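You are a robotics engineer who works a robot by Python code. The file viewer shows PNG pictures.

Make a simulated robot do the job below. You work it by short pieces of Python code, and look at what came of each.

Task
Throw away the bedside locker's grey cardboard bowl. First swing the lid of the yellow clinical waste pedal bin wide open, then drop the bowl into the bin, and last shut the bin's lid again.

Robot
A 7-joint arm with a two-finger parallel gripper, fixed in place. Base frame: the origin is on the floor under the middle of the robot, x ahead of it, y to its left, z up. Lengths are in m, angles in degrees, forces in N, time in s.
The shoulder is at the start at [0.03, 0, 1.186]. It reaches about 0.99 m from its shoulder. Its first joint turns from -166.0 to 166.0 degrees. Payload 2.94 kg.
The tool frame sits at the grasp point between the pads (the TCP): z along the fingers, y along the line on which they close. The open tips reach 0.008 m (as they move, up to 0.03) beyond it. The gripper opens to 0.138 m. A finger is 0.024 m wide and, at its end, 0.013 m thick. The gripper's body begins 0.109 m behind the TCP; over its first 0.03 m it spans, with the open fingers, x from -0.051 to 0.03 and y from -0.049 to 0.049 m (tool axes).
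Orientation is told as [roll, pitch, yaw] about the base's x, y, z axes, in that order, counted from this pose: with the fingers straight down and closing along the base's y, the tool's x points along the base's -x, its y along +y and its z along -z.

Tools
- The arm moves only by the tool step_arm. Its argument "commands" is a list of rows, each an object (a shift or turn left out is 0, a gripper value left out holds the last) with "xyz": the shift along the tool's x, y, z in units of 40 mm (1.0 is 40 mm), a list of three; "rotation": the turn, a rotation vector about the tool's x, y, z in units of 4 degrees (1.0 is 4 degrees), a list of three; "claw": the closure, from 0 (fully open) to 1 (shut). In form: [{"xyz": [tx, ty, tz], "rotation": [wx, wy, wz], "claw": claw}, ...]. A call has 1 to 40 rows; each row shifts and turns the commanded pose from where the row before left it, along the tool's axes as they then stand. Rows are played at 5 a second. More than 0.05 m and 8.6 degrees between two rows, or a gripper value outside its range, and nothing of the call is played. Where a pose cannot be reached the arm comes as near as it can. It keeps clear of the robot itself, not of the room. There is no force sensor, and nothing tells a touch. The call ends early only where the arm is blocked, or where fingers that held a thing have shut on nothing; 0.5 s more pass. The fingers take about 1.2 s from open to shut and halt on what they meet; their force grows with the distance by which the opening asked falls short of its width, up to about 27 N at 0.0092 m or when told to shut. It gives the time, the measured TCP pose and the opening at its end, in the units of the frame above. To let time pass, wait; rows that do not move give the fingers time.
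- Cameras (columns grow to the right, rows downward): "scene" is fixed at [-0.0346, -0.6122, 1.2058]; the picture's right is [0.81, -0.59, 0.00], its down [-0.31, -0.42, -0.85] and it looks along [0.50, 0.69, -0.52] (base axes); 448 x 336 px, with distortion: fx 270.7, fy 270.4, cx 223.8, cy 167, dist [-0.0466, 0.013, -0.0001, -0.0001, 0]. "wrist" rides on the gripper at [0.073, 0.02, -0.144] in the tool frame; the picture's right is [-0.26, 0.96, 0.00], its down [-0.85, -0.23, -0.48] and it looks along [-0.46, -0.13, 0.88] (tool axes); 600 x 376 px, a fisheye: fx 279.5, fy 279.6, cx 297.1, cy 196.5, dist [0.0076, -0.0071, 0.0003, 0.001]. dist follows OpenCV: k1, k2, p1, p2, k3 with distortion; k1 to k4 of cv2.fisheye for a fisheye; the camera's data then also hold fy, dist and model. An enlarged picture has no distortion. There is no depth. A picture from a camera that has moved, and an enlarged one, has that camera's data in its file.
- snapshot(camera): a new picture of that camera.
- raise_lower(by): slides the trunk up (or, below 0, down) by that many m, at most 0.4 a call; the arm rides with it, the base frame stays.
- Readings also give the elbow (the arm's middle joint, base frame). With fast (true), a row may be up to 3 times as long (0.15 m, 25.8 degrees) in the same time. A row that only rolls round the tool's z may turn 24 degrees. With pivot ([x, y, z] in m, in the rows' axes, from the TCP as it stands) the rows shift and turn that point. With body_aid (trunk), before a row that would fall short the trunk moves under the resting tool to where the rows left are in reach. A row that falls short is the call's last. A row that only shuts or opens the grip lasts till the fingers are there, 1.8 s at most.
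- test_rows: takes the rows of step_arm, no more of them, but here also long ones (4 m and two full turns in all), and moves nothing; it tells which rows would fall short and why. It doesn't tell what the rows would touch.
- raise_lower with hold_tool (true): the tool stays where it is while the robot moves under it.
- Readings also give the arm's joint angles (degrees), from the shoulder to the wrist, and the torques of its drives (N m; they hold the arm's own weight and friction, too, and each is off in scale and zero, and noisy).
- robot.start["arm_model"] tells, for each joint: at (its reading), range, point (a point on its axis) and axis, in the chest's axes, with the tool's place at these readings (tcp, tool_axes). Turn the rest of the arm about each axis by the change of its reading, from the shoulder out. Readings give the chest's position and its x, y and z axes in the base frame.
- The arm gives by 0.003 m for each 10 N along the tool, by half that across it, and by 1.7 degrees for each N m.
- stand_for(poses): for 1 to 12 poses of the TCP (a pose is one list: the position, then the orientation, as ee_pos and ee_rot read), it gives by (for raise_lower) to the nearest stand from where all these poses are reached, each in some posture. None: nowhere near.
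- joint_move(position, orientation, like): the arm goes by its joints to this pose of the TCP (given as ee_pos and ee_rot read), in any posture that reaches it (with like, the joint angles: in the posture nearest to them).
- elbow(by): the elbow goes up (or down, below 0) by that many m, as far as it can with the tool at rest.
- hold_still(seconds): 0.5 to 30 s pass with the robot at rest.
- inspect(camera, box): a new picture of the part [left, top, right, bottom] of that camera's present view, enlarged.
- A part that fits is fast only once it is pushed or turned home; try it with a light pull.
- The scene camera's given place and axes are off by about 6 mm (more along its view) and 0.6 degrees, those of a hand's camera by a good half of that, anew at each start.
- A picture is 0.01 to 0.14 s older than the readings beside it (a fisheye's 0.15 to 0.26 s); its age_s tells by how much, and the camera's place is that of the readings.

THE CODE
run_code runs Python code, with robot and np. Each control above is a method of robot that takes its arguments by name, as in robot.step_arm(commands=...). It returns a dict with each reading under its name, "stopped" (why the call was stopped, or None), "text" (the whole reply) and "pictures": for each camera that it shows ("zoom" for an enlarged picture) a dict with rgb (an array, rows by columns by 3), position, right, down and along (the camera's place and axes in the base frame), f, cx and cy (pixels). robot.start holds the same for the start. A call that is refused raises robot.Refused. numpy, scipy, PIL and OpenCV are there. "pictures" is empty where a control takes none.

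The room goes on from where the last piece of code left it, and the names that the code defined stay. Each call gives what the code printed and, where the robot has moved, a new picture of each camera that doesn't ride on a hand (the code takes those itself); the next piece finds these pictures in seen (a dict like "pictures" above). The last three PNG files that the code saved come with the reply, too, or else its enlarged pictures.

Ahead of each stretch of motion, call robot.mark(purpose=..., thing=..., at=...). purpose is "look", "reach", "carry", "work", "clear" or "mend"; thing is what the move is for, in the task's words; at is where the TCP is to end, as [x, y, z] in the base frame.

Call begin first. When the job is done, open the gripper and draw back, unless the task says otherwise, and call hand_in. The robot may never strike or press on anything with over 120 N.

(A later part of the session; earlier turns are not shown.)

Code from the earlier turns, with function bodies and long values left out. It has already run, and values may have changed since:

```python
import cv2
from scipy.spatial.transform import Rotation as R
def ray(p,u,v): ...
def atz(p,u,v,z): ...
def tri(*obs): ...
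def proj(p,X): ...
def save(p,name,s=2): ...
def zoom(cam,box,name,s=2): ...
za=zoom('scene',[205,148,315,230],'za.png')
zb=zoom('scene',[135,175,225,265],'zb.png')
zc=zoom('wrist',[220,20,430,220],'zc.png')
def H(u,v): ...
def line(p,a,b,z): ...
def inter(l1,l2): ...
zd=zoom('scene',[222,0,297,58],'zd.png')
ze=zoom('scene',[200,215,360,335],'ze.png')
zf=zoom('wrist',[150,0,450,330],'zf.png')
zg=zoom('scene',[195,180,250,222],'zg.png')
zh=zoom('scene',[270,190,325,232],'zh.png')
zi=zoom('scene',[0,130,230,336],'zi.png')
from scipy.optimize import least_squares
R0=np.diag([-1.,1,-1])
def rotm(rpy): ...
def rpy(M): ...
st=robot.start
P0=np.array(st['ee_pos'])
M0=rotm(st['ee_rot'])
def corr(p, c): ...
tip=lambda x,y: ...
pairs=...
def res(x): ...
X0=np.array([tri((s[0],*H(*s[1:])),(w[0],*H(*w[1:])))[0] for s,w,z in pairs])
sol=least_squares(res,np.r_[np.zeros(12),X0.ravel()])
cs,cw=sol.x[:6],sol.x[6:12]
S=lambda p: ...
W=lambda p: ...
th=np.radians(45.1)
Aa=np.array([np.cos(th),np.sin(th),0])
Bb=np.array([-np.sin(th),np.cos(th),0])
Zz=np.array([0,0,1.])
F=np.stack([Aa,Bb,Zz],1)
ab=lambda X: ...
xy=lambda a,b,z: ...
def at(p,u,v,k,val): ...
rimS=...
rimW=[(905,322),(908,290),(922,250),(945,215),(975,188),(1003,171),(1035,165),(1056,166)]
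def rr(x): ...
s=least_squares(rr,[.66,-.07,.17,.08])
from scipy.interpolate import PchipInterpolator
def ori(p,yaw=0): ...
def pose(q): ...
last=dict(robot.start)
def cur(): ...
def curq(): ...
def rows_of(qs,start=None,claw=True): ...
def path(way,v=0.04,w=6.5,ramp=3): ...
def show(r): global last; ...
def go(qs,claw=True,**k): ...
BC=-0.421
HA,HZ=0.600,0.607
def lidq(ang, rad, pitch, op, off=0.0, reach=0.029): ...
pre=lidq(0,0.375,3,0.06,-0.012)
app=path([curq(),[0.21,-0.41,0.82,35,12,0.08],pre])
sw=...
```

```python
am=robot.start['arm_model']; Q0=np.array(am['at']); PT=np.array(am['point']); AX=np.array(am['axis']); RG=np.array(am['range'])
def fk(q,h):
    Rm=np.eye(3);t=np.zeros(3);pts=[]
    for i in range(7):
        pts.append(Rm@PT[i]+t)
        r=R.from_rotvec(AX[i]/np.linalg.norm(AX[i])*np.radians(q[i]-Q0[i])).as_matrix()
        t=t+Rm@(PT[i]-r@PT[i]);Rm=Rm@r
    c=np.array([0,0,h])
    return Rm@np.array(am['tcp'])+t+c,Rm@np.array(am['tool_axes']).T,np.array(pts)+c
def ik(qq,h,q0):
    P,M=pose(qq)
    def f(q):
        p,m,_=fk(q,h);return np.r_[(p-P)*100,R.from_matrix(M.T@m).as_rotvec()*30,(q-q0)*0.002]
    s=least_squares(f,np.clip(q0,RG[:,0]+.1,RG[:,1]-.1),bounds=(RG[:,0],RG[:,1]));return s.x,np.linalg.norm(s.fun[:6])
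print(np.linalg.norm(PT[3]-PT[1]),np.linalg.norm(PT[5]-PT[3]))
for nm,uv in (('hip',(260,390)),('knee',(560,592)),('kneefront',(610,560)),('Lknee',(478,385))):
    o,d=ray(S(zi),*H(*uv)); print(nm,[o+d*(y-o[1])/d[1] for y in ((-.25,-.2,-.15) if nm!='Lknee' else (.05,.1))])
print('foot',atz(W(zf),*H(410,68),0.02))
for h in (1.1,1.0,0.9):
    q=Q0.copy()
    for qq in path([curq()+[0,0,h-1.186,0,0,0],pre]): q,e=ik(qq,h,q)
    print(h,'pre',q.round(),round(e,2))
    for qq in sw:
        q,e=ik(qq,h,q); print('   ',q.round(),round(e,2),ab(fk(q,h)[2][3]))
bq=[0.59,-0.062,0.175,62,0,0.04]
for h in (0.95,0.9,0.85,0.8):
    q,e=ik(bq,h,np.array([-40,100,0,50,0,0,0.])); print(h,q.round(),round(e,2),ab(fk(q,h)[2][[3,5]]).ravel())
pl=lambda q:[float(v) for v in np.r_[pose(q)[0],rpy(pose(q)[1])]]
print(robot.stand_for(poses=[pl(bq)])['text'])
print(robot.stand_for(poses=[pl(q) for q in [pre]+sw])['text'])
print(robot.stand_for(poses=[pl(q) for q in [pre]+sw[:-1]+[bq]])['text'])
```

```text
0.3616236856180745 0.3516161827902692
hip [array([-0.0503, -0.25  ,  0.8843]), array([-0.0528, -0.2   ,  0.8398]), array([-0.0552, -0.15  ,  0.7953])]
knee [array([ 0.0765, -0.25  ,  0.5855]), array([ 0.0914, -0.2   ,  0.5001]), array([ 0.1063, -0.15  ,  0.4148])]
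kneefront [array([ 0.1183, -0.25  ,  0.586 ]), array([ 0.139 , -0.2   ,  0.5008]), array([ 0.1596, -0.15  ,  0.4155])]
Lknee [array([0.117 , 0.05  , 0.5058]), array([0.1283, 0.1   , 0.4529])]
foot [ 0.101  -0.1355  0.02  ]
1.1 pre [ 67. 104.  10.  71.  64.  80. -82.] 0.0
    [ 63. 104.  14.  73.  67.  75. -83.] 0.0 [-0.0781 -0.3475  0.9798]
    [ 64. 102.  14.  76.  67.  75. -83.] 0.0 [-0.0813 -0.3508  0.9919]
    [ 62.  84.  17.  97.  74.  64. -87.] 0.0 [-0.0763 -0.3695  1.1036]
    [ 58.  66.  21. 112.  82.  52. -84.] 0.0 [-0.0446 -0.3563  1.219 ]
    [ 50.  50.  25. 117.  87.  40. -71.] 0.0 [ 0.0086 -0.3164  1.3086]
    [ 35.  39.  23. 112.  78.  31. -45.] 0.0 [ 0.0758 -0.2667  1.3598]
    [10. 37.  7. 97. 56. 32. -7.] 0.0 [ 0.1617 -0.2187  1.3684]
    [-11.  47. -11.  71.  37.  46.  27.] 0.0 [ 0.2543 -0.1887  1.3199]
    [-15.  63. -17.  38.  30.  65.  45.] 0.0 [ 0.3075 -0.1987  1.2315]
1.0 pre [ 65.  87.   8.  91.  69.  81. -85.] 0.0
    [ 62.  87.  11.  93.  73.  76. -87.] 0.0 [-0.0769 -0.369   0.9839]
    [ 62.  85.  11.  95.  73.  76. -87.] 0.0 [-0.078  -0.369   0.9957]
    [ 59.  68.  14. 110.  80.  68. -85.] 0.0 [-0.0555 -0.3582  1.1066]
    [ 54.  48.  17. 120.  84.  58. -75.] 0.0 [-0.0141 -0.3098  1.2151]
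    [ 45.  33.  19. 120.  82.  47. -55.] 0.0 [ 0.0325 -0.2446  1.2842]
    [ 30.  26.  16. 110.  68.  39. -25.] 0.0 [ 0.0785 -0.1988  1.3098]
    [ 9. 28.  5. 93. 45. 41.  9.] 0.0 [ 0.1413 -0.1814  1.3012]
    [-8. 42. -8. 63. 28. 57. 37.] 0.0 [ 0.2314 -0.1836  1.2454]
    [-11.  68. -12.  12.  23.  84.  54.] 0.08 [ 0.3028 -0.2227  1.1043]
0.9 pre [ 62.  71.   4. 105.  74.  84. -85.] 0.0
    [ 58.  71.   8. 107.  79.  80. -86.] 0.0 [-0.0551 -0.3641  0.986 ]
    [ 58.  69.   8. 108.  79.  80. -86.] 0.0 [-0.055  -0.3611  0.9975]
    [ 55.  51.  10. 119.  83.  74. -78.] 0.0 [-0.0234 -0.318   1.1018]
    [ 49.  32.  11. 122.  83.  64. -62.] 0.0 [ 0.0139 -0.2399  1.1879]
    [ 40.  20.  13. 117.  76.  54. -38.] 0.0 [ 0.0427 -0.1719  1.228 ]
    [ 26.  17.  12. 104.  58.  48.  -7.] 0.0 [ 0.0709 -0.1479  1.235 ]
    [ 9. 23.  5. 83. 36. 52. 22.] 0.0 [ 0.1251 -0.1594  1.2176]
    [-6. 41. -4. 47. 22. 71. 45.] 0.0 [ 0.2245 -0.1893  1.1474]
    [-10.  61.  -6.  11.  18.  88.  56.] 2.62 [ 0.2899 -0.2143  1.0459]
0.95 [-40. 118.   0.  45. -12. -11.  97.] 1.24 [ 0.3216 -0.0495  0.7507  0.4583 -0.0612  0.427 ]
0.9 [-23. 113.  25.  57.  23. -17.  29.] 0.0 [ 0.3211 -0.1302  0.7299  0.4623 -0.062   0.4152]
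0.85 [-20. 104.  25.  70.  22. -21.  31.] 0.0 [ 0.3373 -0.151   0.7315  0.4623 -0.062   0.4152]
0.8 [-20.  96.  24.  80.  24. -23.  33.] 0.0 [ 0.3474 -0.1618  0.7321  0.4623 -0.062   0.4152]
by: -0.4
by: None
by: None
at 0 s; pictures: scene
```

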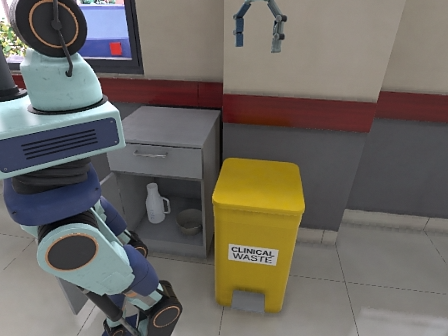

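```python
for q in [pre]+sw+[lidq(90,.305,55,.07),lidq(100,.305,55,.08),lidq(100,.305,60,.08),lidq(110,.305,60,.08)]:
    print(q,robot.stand_for(poses=[pl(q)])['text'])
for q in ([0.59,-0.062,0.175,55,0,0.04],[0.59,-0.062,0.175,69,0,0.04],[0.55,-0.062,0.25,62,0,0.04],[0.36,-0.062,0.25,62,0,0.04],[0.33,-0.09,0.45,62,0,0.04],[0.33,-0.09,0.72,62,0,0.04],[0.36,-0.42,0.72,62,0,0.04],[0.36,-0.42,0.55,62,0,0.04],[0.42,-0.0,0.3,62,-60,0.04],[0.42,-0.0,0.5,62,-60,0.04]):
    print(q,robot.stand_for(poses=[pl(q)])['text'])
```

```text
[ 0.1976 -0.421   0.6265  3.      0.      0.06  ] by: -0.2
[ 0.2506 -0.421   0.6265  3.      0.      0.06  ] by: -0.2
[ 0.2506 -0.421   0.6385  3.      0.      0.06  ] by: -0.2
[ 0.282  -0.421   0.7205 10.      0.      0.06  ] by: -0.1
[ 0.3189 -0.421   0.7976 20.      0.      0.06  ] by: 0.0
[ 0.3742 -0.421   0.8631 30.      0.      0.06  ] by: 0.0
[ 0.4446 -0.421   0.9128 40.      0.      0.06  ] by: 0.0
[ 0.5254 -0.421   0.9431 50.      0.      0.06  ] by: 0.0
[ 0.6129 -0.421   0.9517 62.      0.      0.06  ] by: 0.0
[ 0.6712 -0.421   0.9449 70.      0.      0.06  ] by: None
[ 0.612  -0.421   0.9558 55.      0.      0.07  ] by: 0.0
[ 0.6691 -0.421   0.9541 55.      0.      0.08  ] by: 0.0
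[ 0.6731 -0.421   0.9525 60.      0.      0.08  ] by: 0.0
[ 0.7245 -0.421   0.9387 60.      0.      0.08  ] by: None
[0.59, -0.062, 0.175, 55, 0, 0.04] by: -0.4
[0.59, -0.062, 0.175, 69, 0, 0.04] by: -0.4
[0.55, -0.062, 0.25, 62, 0, 0.04] by: -0.3
[0.36, -0.062, 0.25, 62, 0, 0.04] by: None
[0.33, -0.09, 0.45, 62, 0, 0.04] by: None
[0.33, -0.09, 0.72, 62, 0, 0.04] by: 0.0
[0.36, -0.42, 0.72, 62, 0, 0.04] by: 0.0
[0.36, -0.42, 0.55, 62, 0, 0.04] by: -0.1
[0.42, -0.0, 0.3, 62, -60, 0.04] by: -0.2
[0.42, -0.0, 0.5, 62, -60, 0.04] by: 0.0
at 0 s; pictures: scene
```

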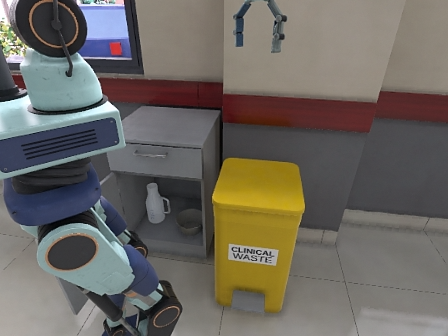

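```python
BC=-0.41
pre=lidq(0,0.370,3,0.06,-0.012)
robot.mark(purpose='reach',thing='lid of the yellow clinical waste pedal bin',at=[float(v) for v in pose(lidq(0,.322,3,.06,-.008))[0]])
show(robot.raise_lower(by=-0.2))
app=path([curq(),[0.215,-0.405,0.76,35,14,0.085],pre]); print(len(app))
t1=robot.test_rows(commands=rows_of(app))['text'];print(t1)
sw=[lidq(0,.322,3,.06,-.012),lidq(0,.322,3,.06)]+[lidq(a,.305,p,o) for a,p,o in((15,10,.06),(30,19,.06),(45,28,.06),(60,37,.06),(75,45,.065),(90,52,.075),(100,55,.08),(105,55,.085))]
print(robot.test_rows(commands=rows_of(list(app)+sw))['text'])
print(app)
```

```text
stopped None t 3.0 q [ 0.3424 -0.3797  0.9223 90.     45.      0.1379] 
 joints [-4.5, 19.4, -9.3, 96.5, 3.4, 64.4, -5.8] 
 torq [-1.27, -16.87, -0.8, -10.25, 0.1, 0.09, 0.0] elbow [ 0.133  -0.1219  1.3153] chest [-0.0005, 0.0007, 0.9866]
18
every row is in reach
every row is in reach
[[ 0.3362 -0.3809  0.9186 88.2852 43.8875  0.136 ]
 [ 0.324  -0.3831  0.9109 84.8409 41.6857  0.1324]
 [ 0.3065 -0.3863  0.8984 79.6382 38.4401  0.1269]
 [ 0.2901 -0.3894  0.8848 74.394  35.2623  0.1215]
 [ 0.2748 -0.3922  0.8701 69.1098 32.1512  0.1163]
 [ 0.2609 -0.3948  0.8546 63.7877 29.1055  0.1111]
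 [ 0.2485 -0.3973  0.8382 58.4293 26.1242  0.106 ]
 [ 0.2376 -0.3995  0.821  53.0362 23.2059  0.101 ]
 [ 0.2286 -0.4014  0.8032 47.6102 20.3494  0.0961]
 [ 0.2213 -0.4032  0.7847 42.1528 17.5534  0.0912]
 [ 0.2162 -0.4046  0.7658 36.6655 14.8164  0.0864]
 [ 0.2126 -0.4058  0.7461 31.1457 12.1456  0.0817]
 [ 0.2094 -0.407   0.7246 25.5846  9.5621  0.0772]
 [ 0.2067 -0.408   0.7017 19.9857  7.0615  0.0727]
 [ 0.2045 -0.4089  0.6775 14.3529  4.6382  0.0684]
 [ 0.2031 -0.4096  0.6523  8.6898  2.2862  0.0642]
 [ 0.2027 -0.4099  0.6352  4.8994  0.7551  0.0614]
 [ 0.2026 -0.41    0.6265  3.      0.      0.06  ]]
at 3 s; pictures: scene
```

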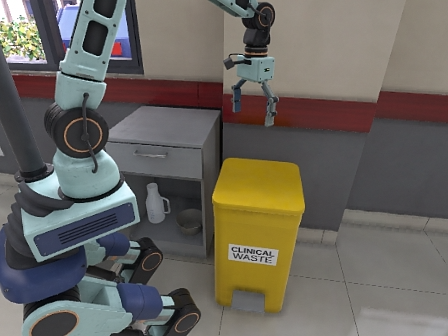

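```python
w1=robot.snapshot(camera='wrist')['pictures']['wrist']; save(w1,'w1.png')
zgr=robot.inspect(camera='scene',box=[205,0,305,135])['pictures']['zoom']; stgr=dict(last)
go(app)
w2=robot.snapshot(camera='wrist')['pictures']['wrist']; save(w2,'w2.png')
zj=zoom('scene',[205,180,315,262],'zj.png')
```

```text
stopped None t 7.1 q [ 0.2039 -0.4094  0.6265  3.1    -0.2     0.0609] 
 joints [62.5, 84.2, 4.6, 95.8, 73.0, 82.5, -88.8] 
 torq [-0.81, -19.02, 2.13, -2.29, 0.02, 2.78, -0.05] elbow [-0.0833 -0.3686  0.9902] chest [-0.0002, 0.0007, 0.988]
at 7 s; pictures: scene, w1.png, w2.png, zj.png
```

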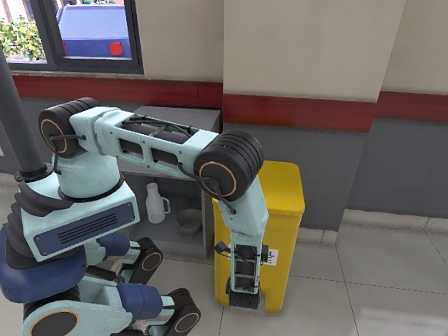

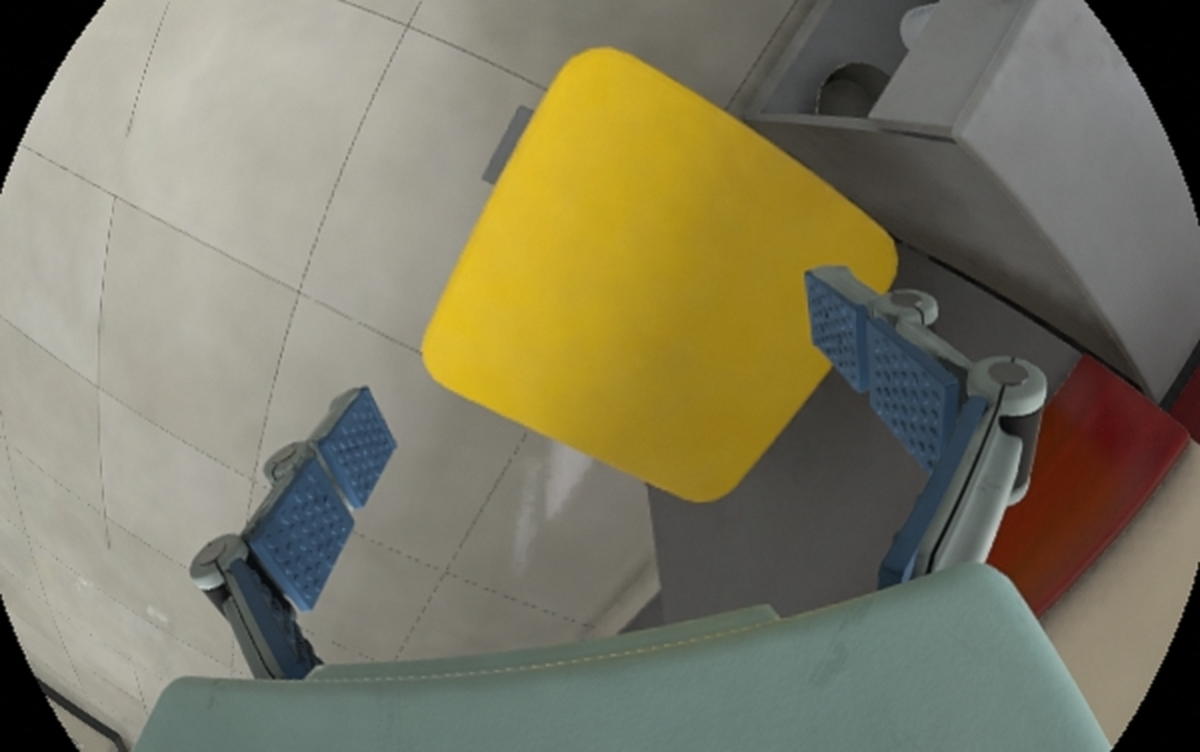

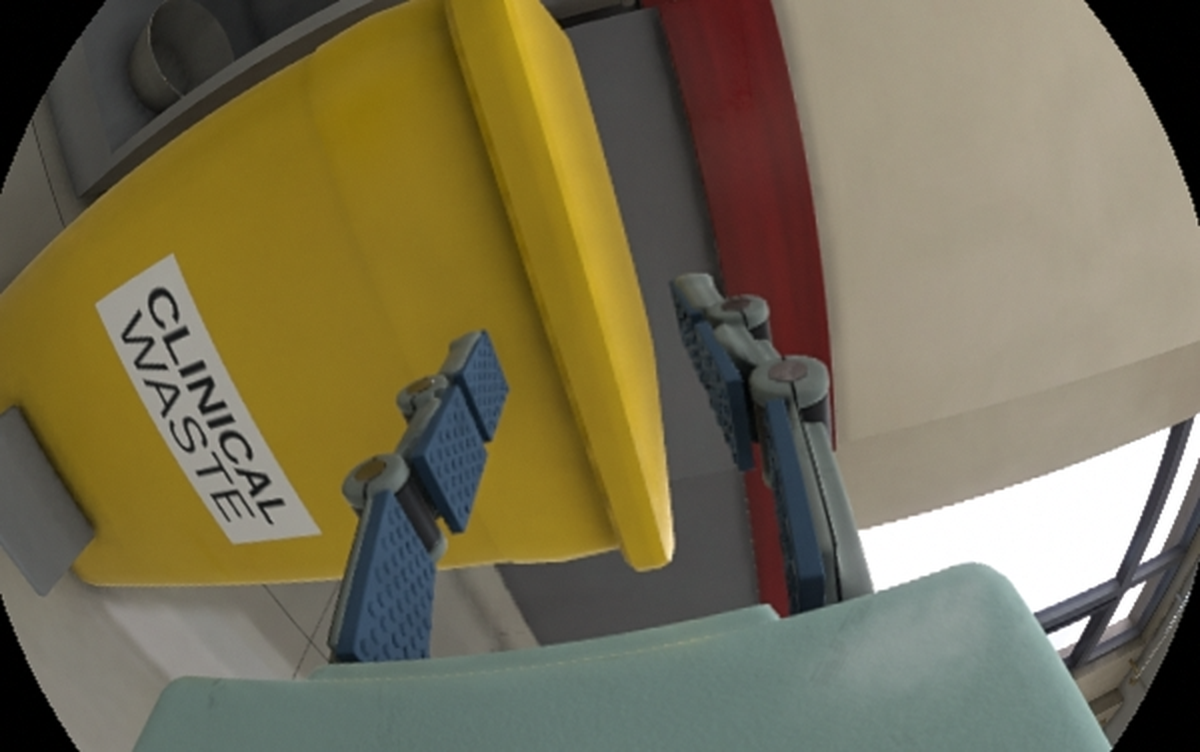

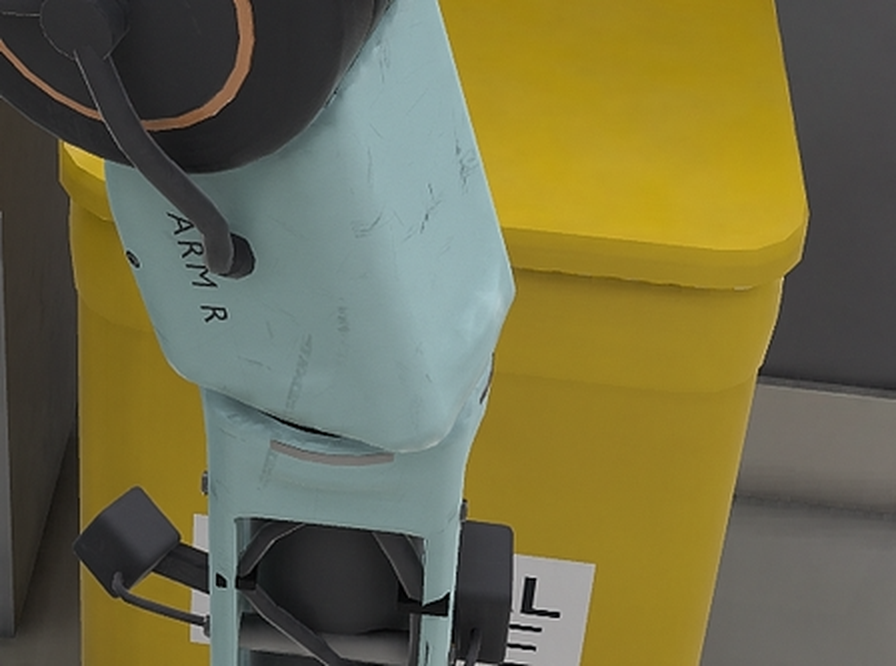

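```python
zk=zoom('wrist',[210,140,370,300],'zk.png')
print('cam',ab(W(w2)['position']))
print('lid bottom edge',[at(W(w2),*q,0,.268) for q in((472,110),(535,300),(598,490))])
print('lid top edge',[at(W(w2),*q,0,.269) for q in((538,110),(595,300),(648,490))])
for s_,w_ in (((165,155),(172,254)),((434,188),(321,534)),((163,240),(96,304)),((420,274),(232,544))):
    X,e=tri((S(ze),*H(*s_)),(W(w2),*H(*w_)));print('label',ab(X),e,[(at(S(ze),*s_,0,a),at(W(w2),*w_,0,a)) for a in(.287,)])
P,M=cur()
def attool(p,u,v,k,val):
    P,M=cur();o,d=ray(p,*H(u,v));o=M.T@(o-P);d=M.T@d;return o+d*(val-o[k])/d[k]
print('tips',attool(W(w2),485,331,0,.012),attool(W(w2),509,388,0,-.012),attool(W(w2),671,283,0,.012))
print('w1 lid',[at(W(w1),*q,2,.626) for q in((480,205),(545,92),(760,134),(800,410),(570,446))])
```

```text
cam [ 0.0619 -0.338   0.6552]
lid bottom edge [array([ 0.268 , -0.323 ,  0.6025]), array([ 0.268 , -0.4007,  0.6031]), array([ 0.268 , -0.4978,  0.6028])]
lid top edge [array([ 0.269 , -0.3306,  0.6255]), array([ 0.269 , -0.4069,  0.6259]), array([ 0.269 , -0.504 ,  0.6256])]
label [ 0.3254 -0.3209  0.3761] [0.0001, 0.0001] [(array([ 0.287 , -0.3254,  0.4171]), array([ 0.287 , -0.3234,  0.4167]))]
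label [ 0.2927 -0.5186  0.4107] [0.0007, 0.0007] [(array([ 0.287 , -0.5178,  0.4179]), array([ 0.287 , -0.5146,  0.4158]))]
label [ 0.2973 -0.3239  0.3145] [0.0008, 0.0008] [(array([ 0.287 , -0.3259,  0.3271]), array([ 0.287 , -0.3239,  0.329 ]))]
label [ 0.2916 -0.5184  0.3205] [0.001, 0.001] [(array([ 0.287 , -0.518 ,  0.3274]), array([ 0.287 , -0.5151,  0.3255]))]
tips [ 0.012  -0.0343  0.0352] [-0.012  -0.0338  0.0364] [0.012  0.0316 0.0346]
w1 lid [array([ 0.2639, -0.4166,  0.626 ]), array([ 0.267 , -0.3142,  0.626 ]), array([ 0.4248, -0.2564,  0.626 ]), array([ 0.6045, -0.4381,  0.626 ]), array([ 0.4335, -0.5791,  0.626 ])]
at 7 s; pictures: zk.png
```

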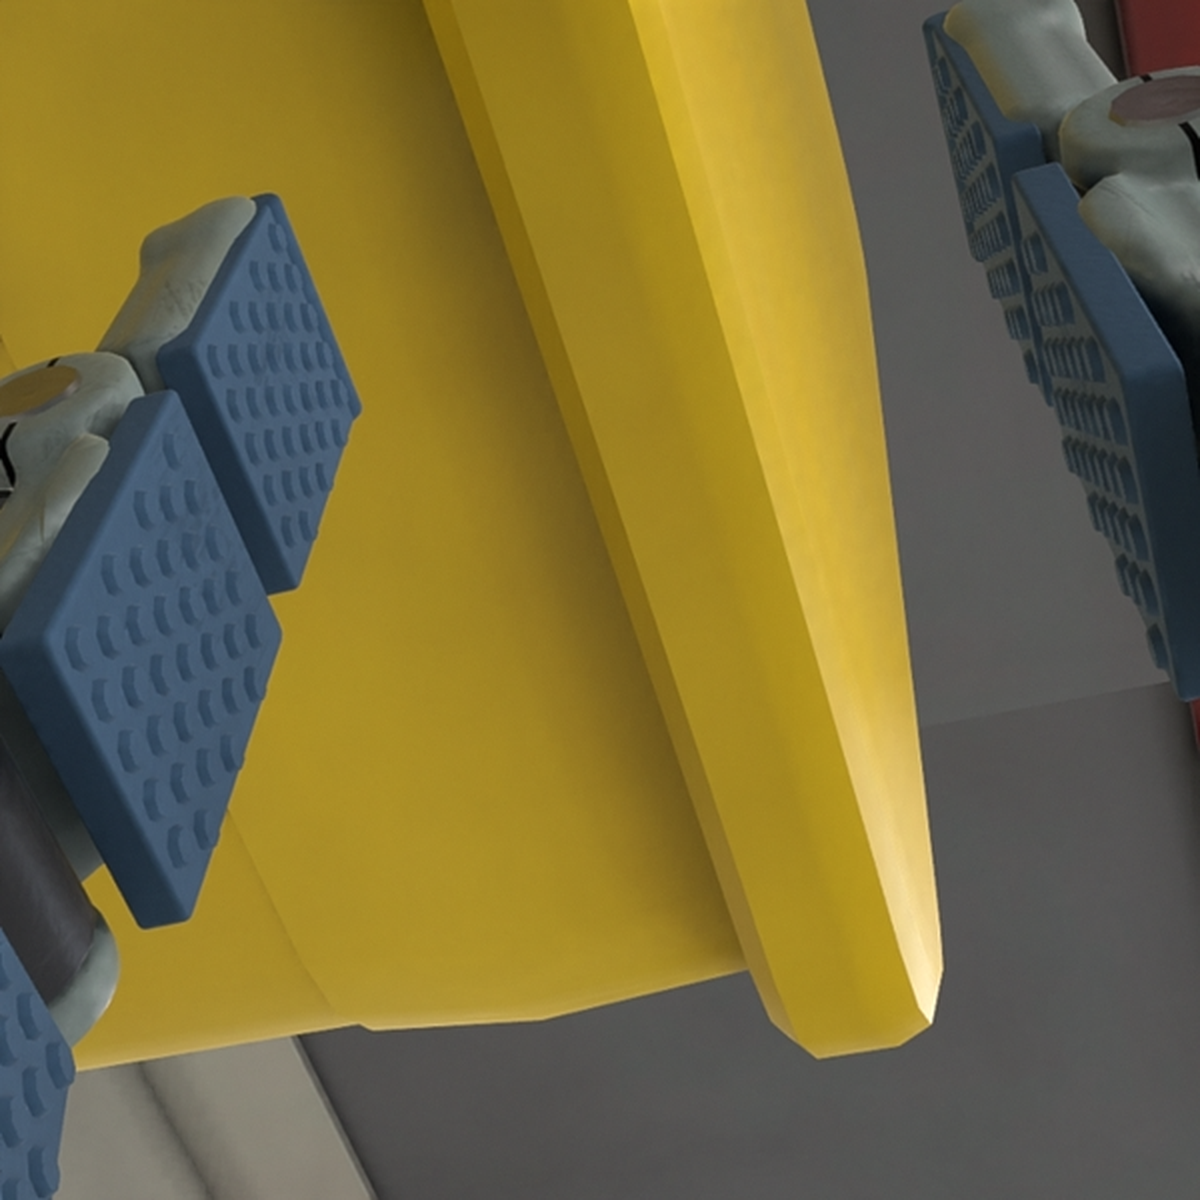

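```python
HZ=0.601
ins=lidq(0,.319,3,.06,-.007)
sw=[lidq(0,.319,3,.06),lidq(6,.318,6,.06)]+[lidq(a,r_,p,.06) for a,r_,p in((15,.30,12),(30,.288,23),(45,.285,34),(60,.283,45),(75,.283,56),(90,.283,65),(100,.283,66),(105,.283,66))]
print(robot.test_rows(commands=rows_of([ins]+sw))['text'])
q=curq();q[5]=.06
go(path([q,ins],v=0.018,ramp=2))
zl=zoom('wrist',[210,120,390,300],'zl.png')
```

```text
every row is in reach
stopped None t 8.4 q [ 0.2515 -0.4077  0.6255  2.8     0.4     0.0609] 
 joints [58.9, 84.8, 8.3, 96.4, 76.4, 78.7, -89.3] 
 torq [-0.99, -19.74, 2.82, -1.31, 0.08, 2.62, -0.04] elbow [-0.0611 -0.3753  0.9872] chest [-0.0002, 0.0007, 0.988]
at 8 s; pictures: scene, zl.png
```

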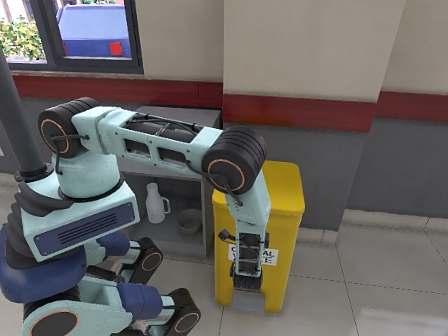

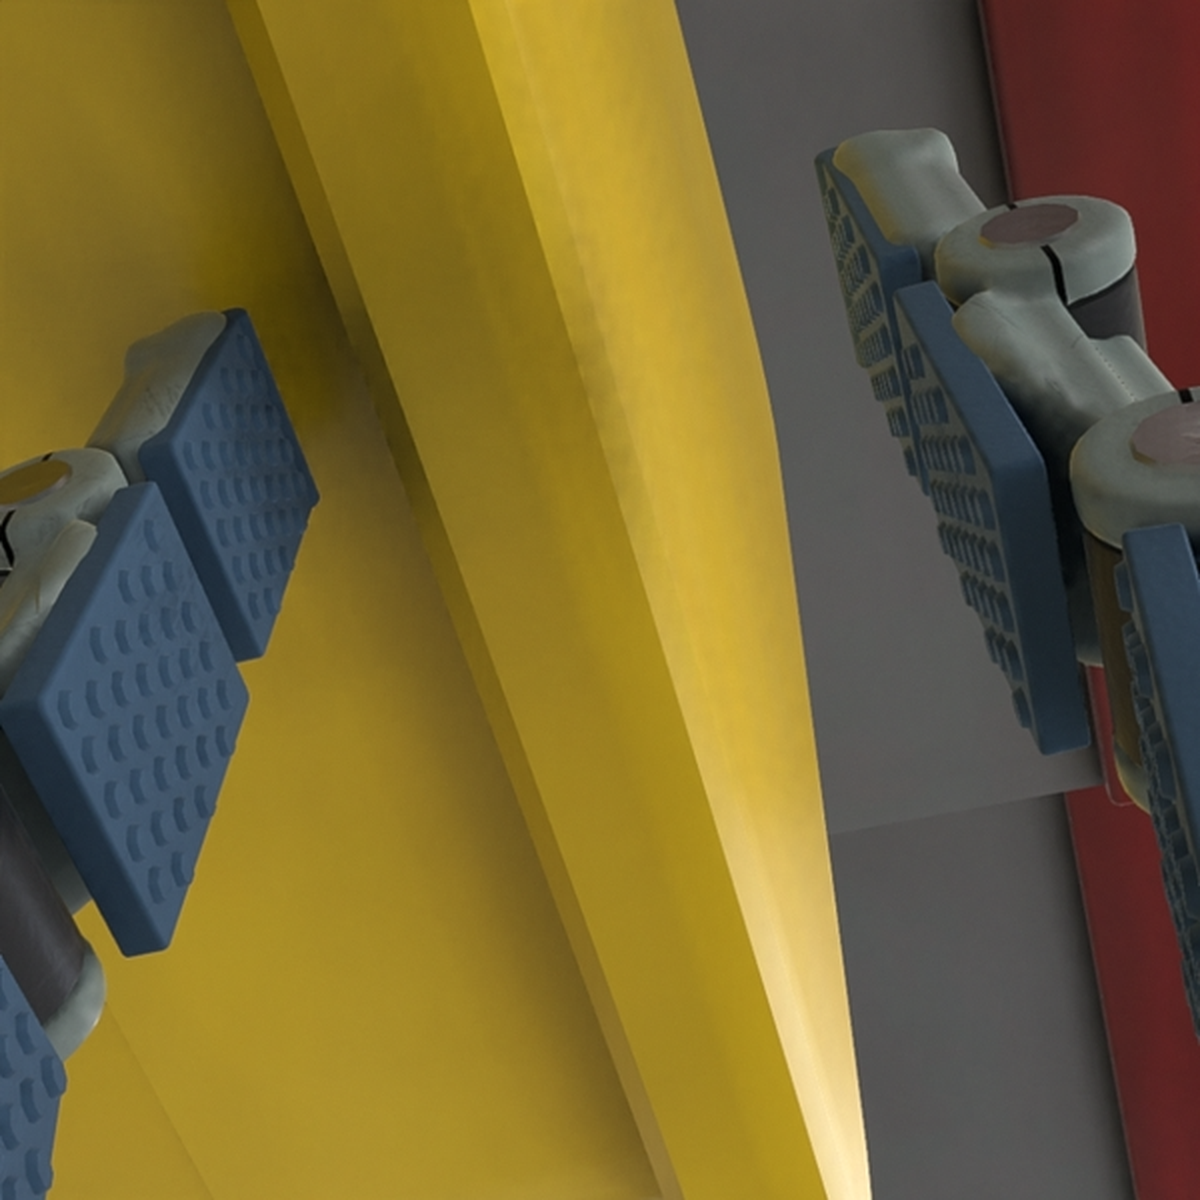

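```python
robot.mark(purpose='work',thing='lid of the yellow clinical waste pedal bin',at=[float(v) for v in pose(lidq(92,.283,65,.06))[0]])
q=curq();q[5]=.06
go(path([q,lidq(6,.318,6,.06),lidq(15,.303,12,.06),lidq(25,.292,19.5,.06)],v=0.022,ramp=3))
w3=robot.snapshot(camera='wrist')['pictures']['wrist']; save(w3,'w3.png')
zm=zoom('scene',[185,100,335,260],'zm.png')
```

```text
stopped None t 10.9 q [ 0.3207 -0.4134  0.7613 19.8    -0.5     0.0617] 
 joints [49.4, 50.7, 12.0, 120.2, 88.2, 60.8, -79.3] 
 torq [-2.1, -19.63, 2.49, -4.7, 0.36, 3.09, -0.09] elbow [ 0.0057 -0.3203  1.1897] chest [-0.0001, -0.0009, 0.9869]
at 11 s; pictures: scene, w3.png, zm.png
```

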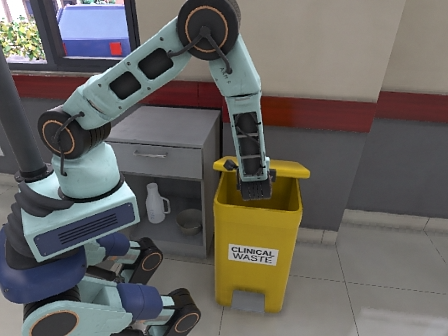

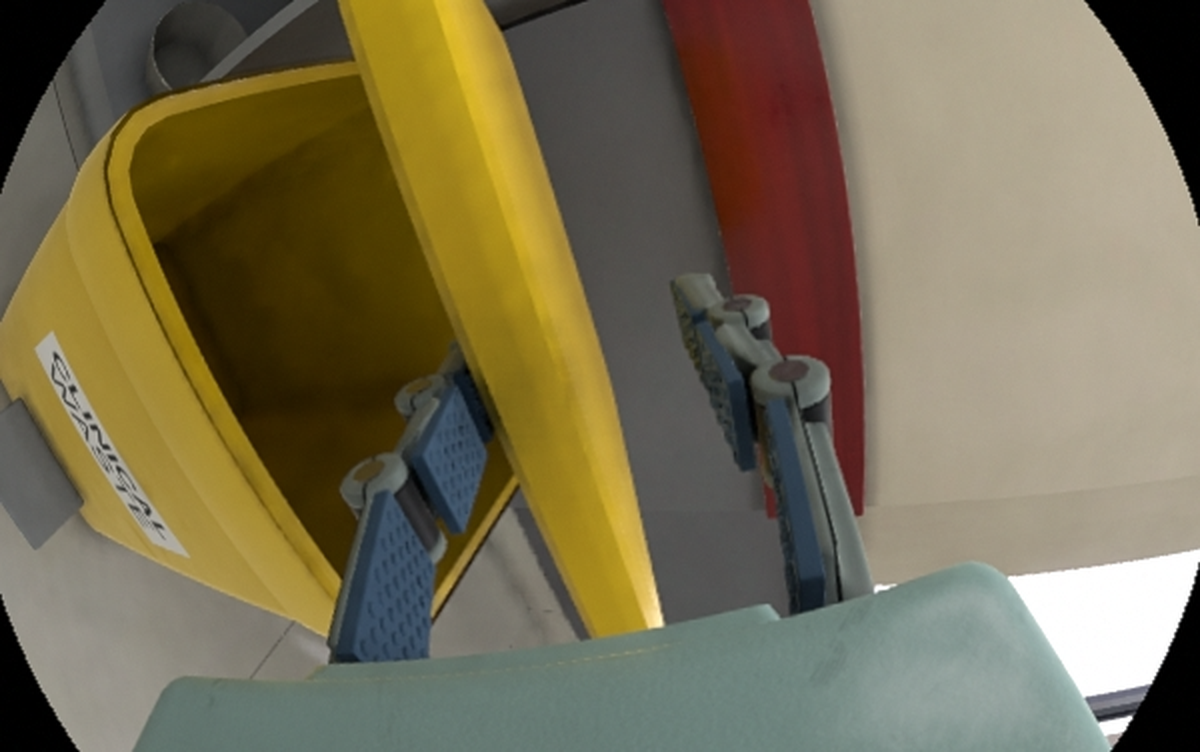

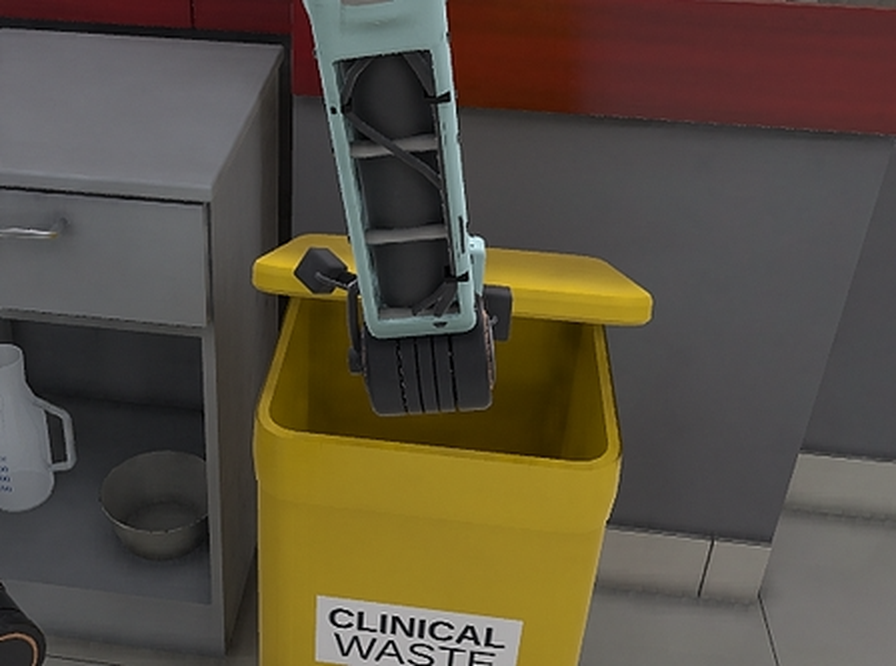

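```python
def edge(*obs):
    A=[];b=[]
    for p,u,v in obs:
        o,d=ray(p,*H(u,v));o=ab(o)[[0,2]];d=ab(d)[[0,2]];n=np.array([-d[1],d[0]])/np.linalg.norm(d);A.append(n);b.append(n@o)
    return np.linalg.lstsq(np.array(A),np.array(b),rcond=None)[0]
e1=edge((S(zm),570,321),(W(w3),400,190),(W(w3),553,560)); e0=edge((S(zg),600,463),(W(zk),560,430),(W(zl),480,690))
t1=edge((S(zm),570,293),(W(w3),497,180),(W(w3),625,550)); t0=edge((S(zg),600,387),(W(zk),735,400),(W(zl),665,680))
print(e0,e1,t0,t1)
P,M=cur(); print(M.T@(xy(e1[0],BC,e1[1])-P),M.T@(xy(t1[0],BC,t1[1])-P))
print([attool(W(w3),*q,1,-.032) for q in((400,190),(553,560))])
print('rim',[at(S(zm),*q,2,.6) for q in((420,445),(420,453),(280,360),(598,380))])
```

```text
[0.2719 0.6035] [0.3104 0.7316] [0.2709 0.6253] [0.72  0.517]
[ 0.0033 -0.0314  0.0004] [ 0.0065 -0.0946  0.4584]
[array([ 0.0684, -0.032 ,  0.0012]), array([-0.067 , -0.032 ,  0.0027])]
rim [array([ 0.2987, -0.4092,  0.6   ]), array([ 0.288 , -0.4099,  0.6   ]), array([ 0.4038, -0.2695,  0.6   ]), array([ 0.4226, -0.5684,  0.6   ])]
at 11 s; pictures: none, as the robot has not moved
```

```python
q=curq();q[5]=.06
pp=path([q]+[lidq(a,r_,p,.06) for a,r_,p in((35,.286,27),(45,.283,34),(60,.28,46),(75,.278,57))],v=0.032,ramp=3)
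t=robot.test_rows(commands=rows_of(pp))['text'];print(t)
if t.startswith('every'):
    go(pp)
    w4=robot.snapshot(camera='wrist')['pictures']['wrist']; save(w4,'w4.png')
    zn=zoom('scene',[185,60,335,230],'zn.png')
```

```text
every row is in reach
stopped None t 13.5 q [ 0.5356 -0.4073  0.9111 57.      0.2     0.0613] 
 joints [1.0, 30.3, -0.5, 89.0, 36.1, 42.7, 20.2] 
 torq [-1.01, -20.59, -0.27, -11.29, 0.53, -0.58, -0.12] elbow [ 0.1691 -0.1716  1.2786] chest [-0.0001, -0.0009, 0.9868]
at 13 s; pictures: scene, w4.png, zn.png
```

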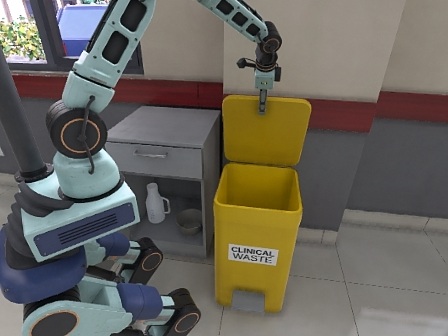

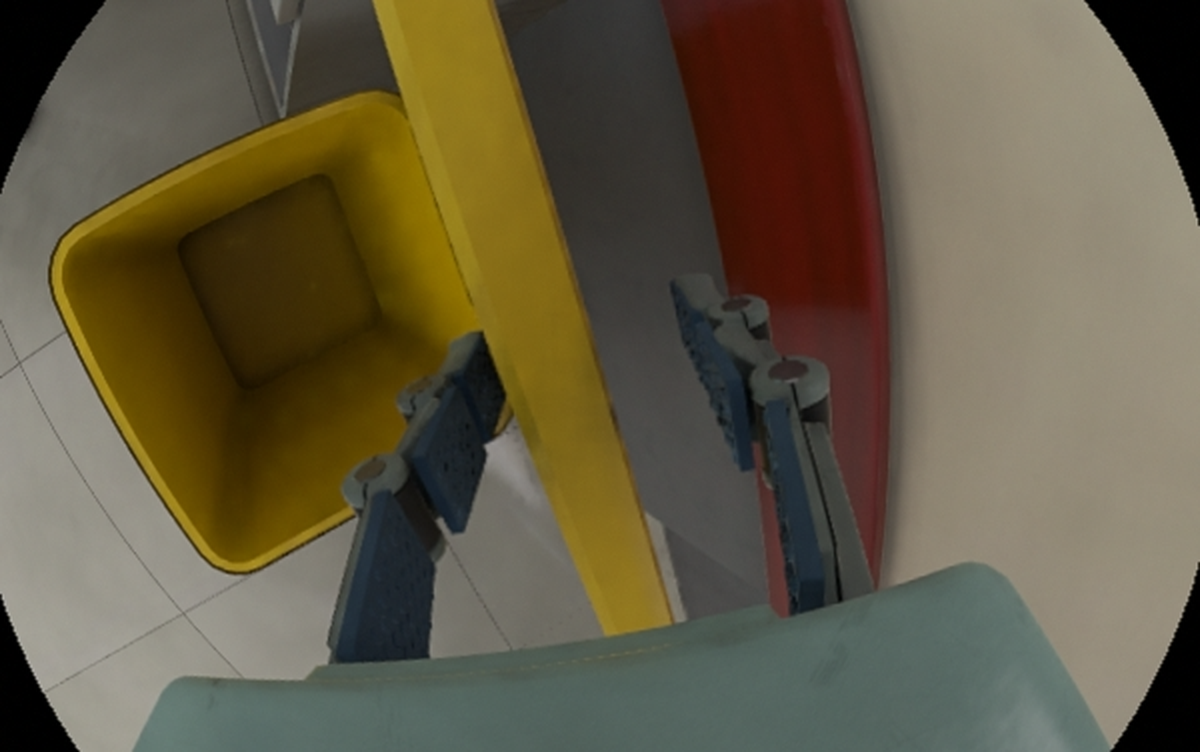

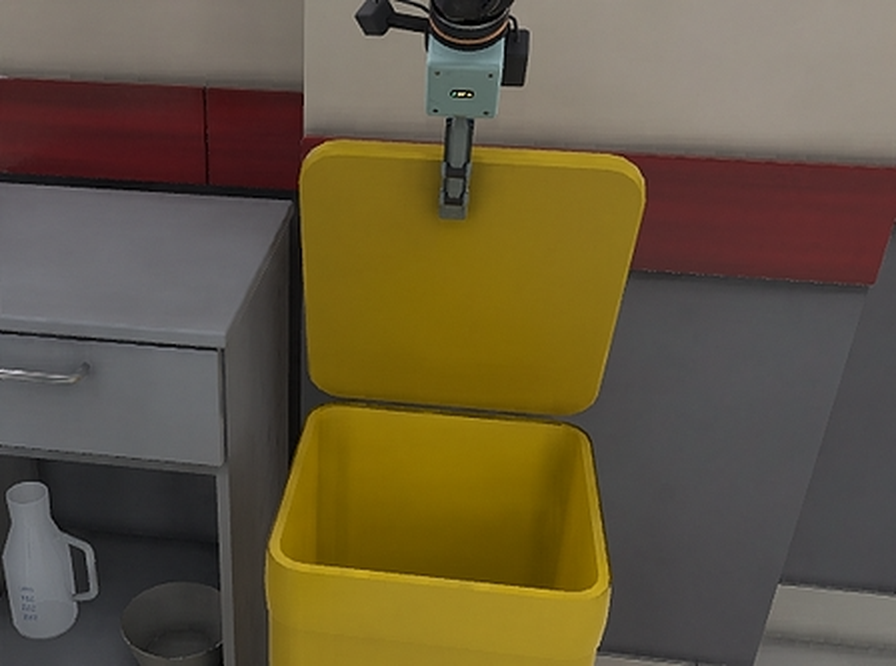

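```python
e2=edge((S(zn),550,163),(W(w4),425,170),(W(w4),570,560)); P,M=cur(); print(e2,M.T@(xy(e2[0],BC,e2[1])-P))
print('lid rear edge',at(S(zn),450,407,0,.6),'rim rear',at(S(zn),450,412,2,.6))
def binshift():
    p=robot.inspect(camera='scene',box=[200,215,360,335])['pictures']['zoom']
    a=cv2.cvtColor(ze['rgb'],cv2.COLOR_RGB2GRAY)[65:150,70:230].astype(np.float32); b=cv2.cvtColor(p['rgb'],cv2.COLOR_RGB2GRAY)[65:150,70:230].astype(np.float32)
    return cv2.phaseCorrelate(a,b,cv2.createHanningWindow(a.shape[::-1],cv2.CV_32F))
print(binshift(),ze['f'])
print('rail',edge((S(zn),750,162),(W(w4),885,250)),edge((S(zn),750,277),(W(w4),705,160)))
```

```text
[0.5076 0.9262] [-0.0026 -0.0153 -0.028 ]
lid rear edge [ 0.6    -0.4236  0.609 ] rim rear [ 0.6041 -0.4242  0.6   ]
((-0.0022030784666071668, -0.006234462585048561), 0.9982204927338494) 723.7
rail [0.7873 0.8587] [0.7641 0.7283]
at 13 s; pictures: 070_zoom.png
```

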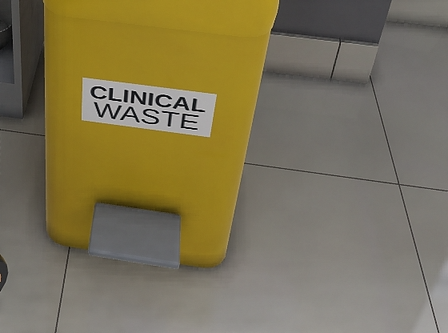

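```python
def lidcheck():
    w=robot.snapshot(camera='wrist')['pictures']['wrist']; row=w['rgb'][90].astype(int); m=(row[:,0]-row[:,2]>70)&(row[:,1]>0.6*row[:,0]); idx=np.where(m)[0]
    return w,idx.max()
print(lidcheck()[1])
for a,p in ((84,62),(91,66)):
    q=curq();q[5]=.06
    r=go(path([q,lidq(a,.284,p,.06)],v=0.016,ramp=1))
    w5,e=lidcheck(); bs=binshift(); print(a,e,bs)
    if r['stopped'] or r['gripper_width']>0.063 or np.hypot(*bs[0])>0.2: break
save(w5,'w5.png'); zo=zoom('scene',[185,60,335,230],'zo.png')
```

```text
272
stopped None t 14.8 q [ 0.5834 -0.4097  0.9242 61.8    -0.1     0.0613] 
 joints [-6.4, 36.8, -5.2, 73.9, 28.2, 51.0, 33.5] 
 torq [-1.4, -22.71, -0.7, -11.22, 0.4, -0.19, -0.01] elbow [ 0.2109 -0.1747  1.2547] chest [-0.0001, -0.0009, 0.9869]
84 278 ((-0.003071994925846866, 0.0007970772813195026), 0.9970573676460319)
stopped None t 15.8 q [ 0.6193 -0.4113  0.922  66.4     0.2     0.0613] 
 joints [-10.5, 45.0, -7.9, 58.4, 23.5, 60.2, 41.7] 
 torq [-0.81, -25.03, -0.72, -11.36, 0.41, -0.45, -0.15] elbow [ 0.2471 -0.1856  1.2156] chest [-0.0002, -0.0009, 0.9869]
91 284 ((0.0024416982151649336, 0.0030872245633304374), 0.9981442234913508)
at 16 s; pictures: scene, w5.png, zo.png
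```

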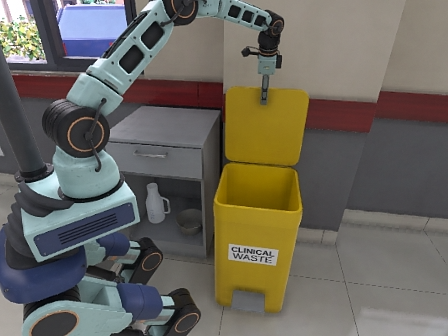

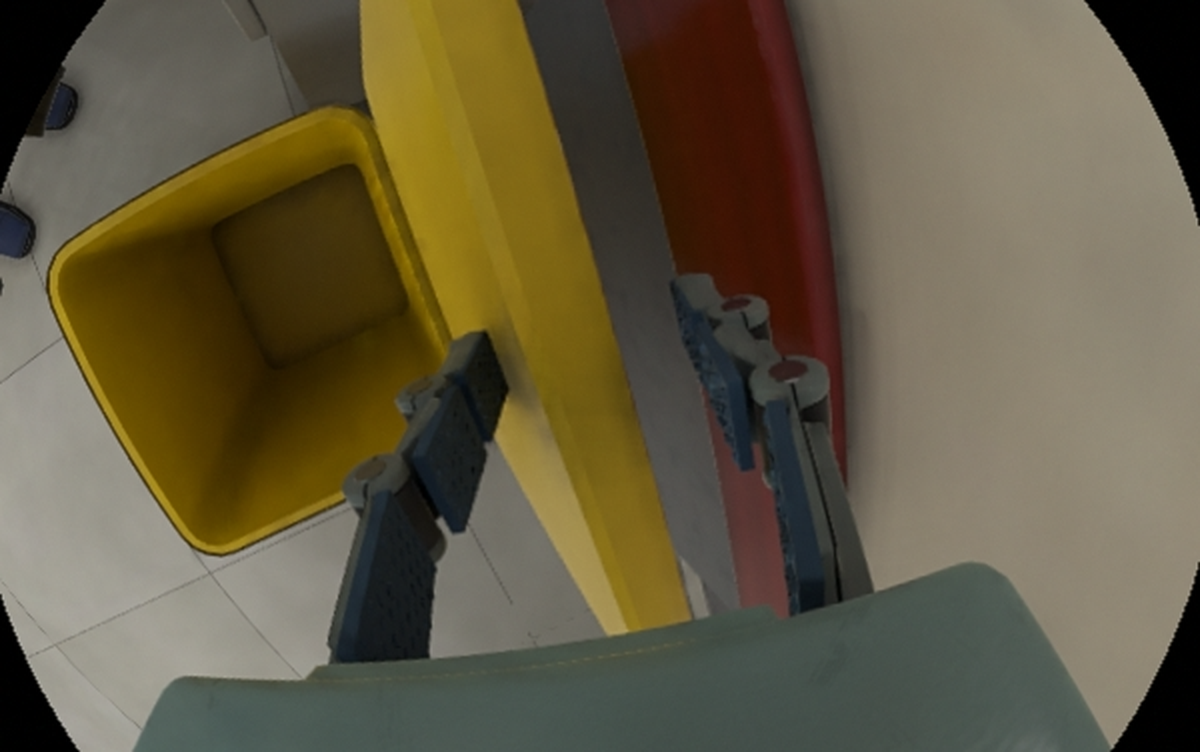

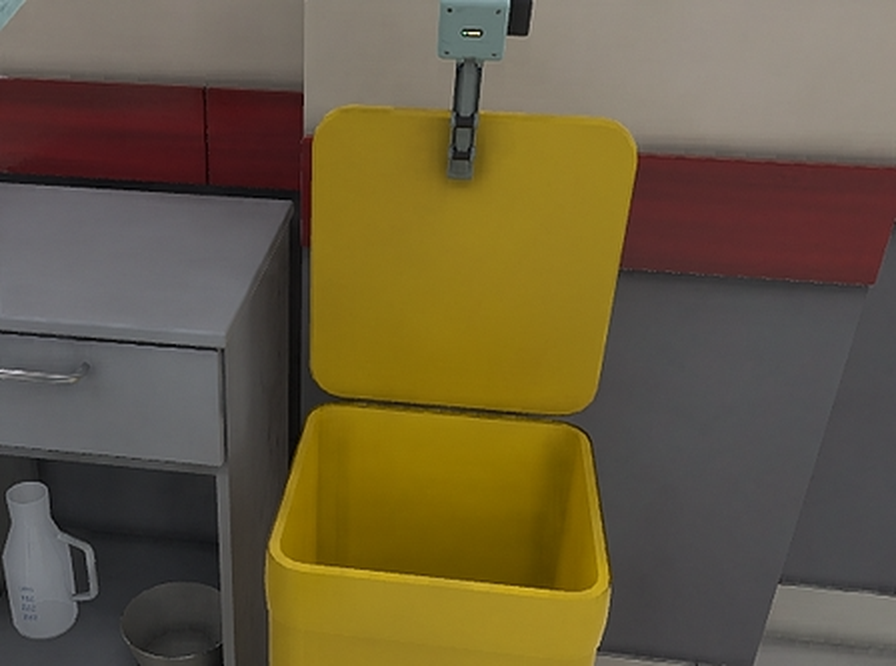

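```python
q=curq();q[5]=.06
pp=path([q,lidq(97,.286,68,.06)],v=0.012,ramp=1)
t=robot.test_rows(commands=rows_of(pp))['text'];print(t)
if t.startswith('every'):
    r=go(pp)
    w6,e=lidcheck(); bs=binshift(); print(e,bs)
    save(w6,'w6.png'); zp=zoom('scene',[185,60,335,230],'zp.png')
```

```text
every row is in reach
stopped None t 16.7 q [ 0.6529 -0.4101  0.9238 67.6     0.2     0.0618] 
 joints [-12.2, 51.9, -8.9, 44.9, 22.1, 66.6, 46.7] 
 torq [-0.49, -26.12, -0.93, -9.98, 0.22, -0.38, -0.07] elbow [ 0.2735 -0.19    1.1819] chest [-0.0001, -0.0009, 0.9869]
317 ((0.002243017055633345, -0.0038107691155389034), 0.9980108176337348)
at 17 s; pictures: scene, w6.png, zp.png
```

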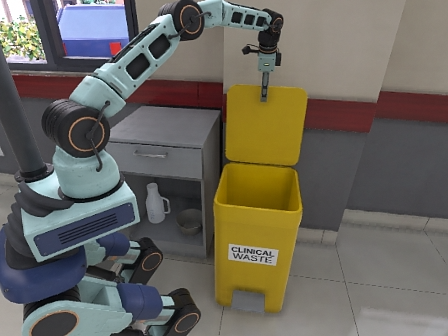

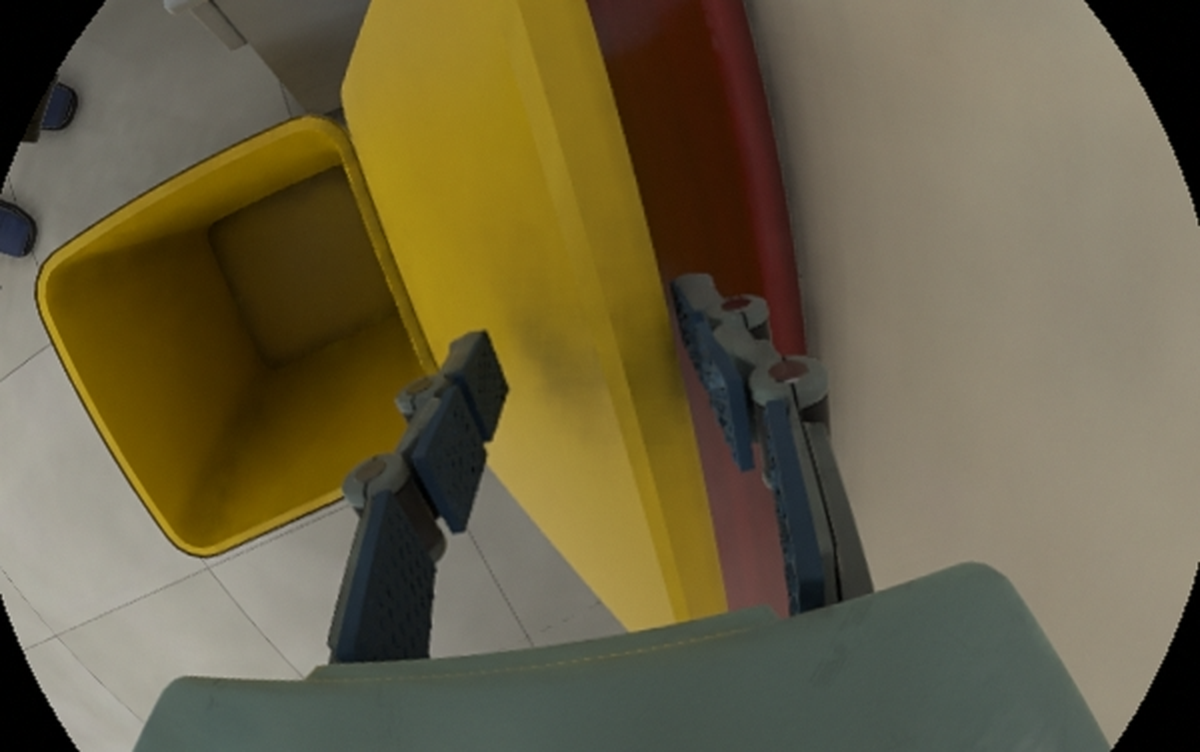

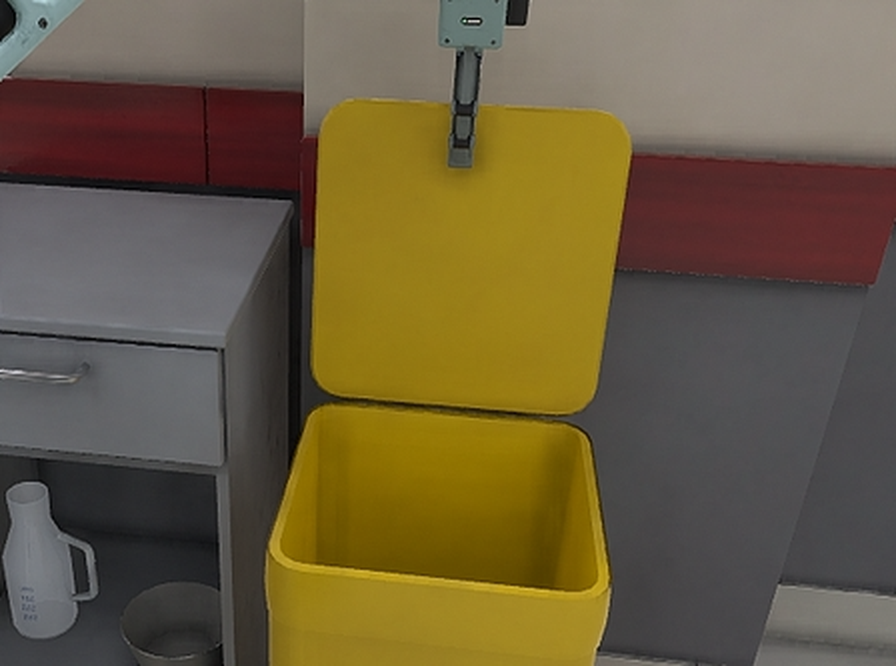

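```python
w6,e=lidcheck();print(e)
P,M=cur()
def onarc(p,u,v,rad):
    o,d=ray(p,*H(u,v));o=ab(o)[[0,2]]-[.604,.603];d=ab(d)[[0,2]];d/=np.linalg.norm(d);b=o@d;t=-b-np.sqrt(b*b-o@o+rad**2);X=o+t*d;return X+[.604,.603],np.degrees(np.arctan2(X[1],-X[0]))
for nm,uv,rd in(('under edge',(597,280),.337),('top edge',(660,280),.338)):
    X,an=onarc(W(w6),*uv,rd);print(nm,X,an,M.T@(xy(X[0],BC,X[1])-P))
print(edge((S(zp),550,107),(W(w6),597,280)))
zq=zoom('wrist',[280,110,400,250],'zq.png')
```

```text
317
under edge [0.6608 0.9352] 99.6997700389668 [ 0.      0.0117 -0.0075]
top edge [0.679  0.9326] 102.81481610658975 [-0.      0.0275  0.0018]
[0.6592 0.94  ]
at 17 s; pictures: zq.png
```

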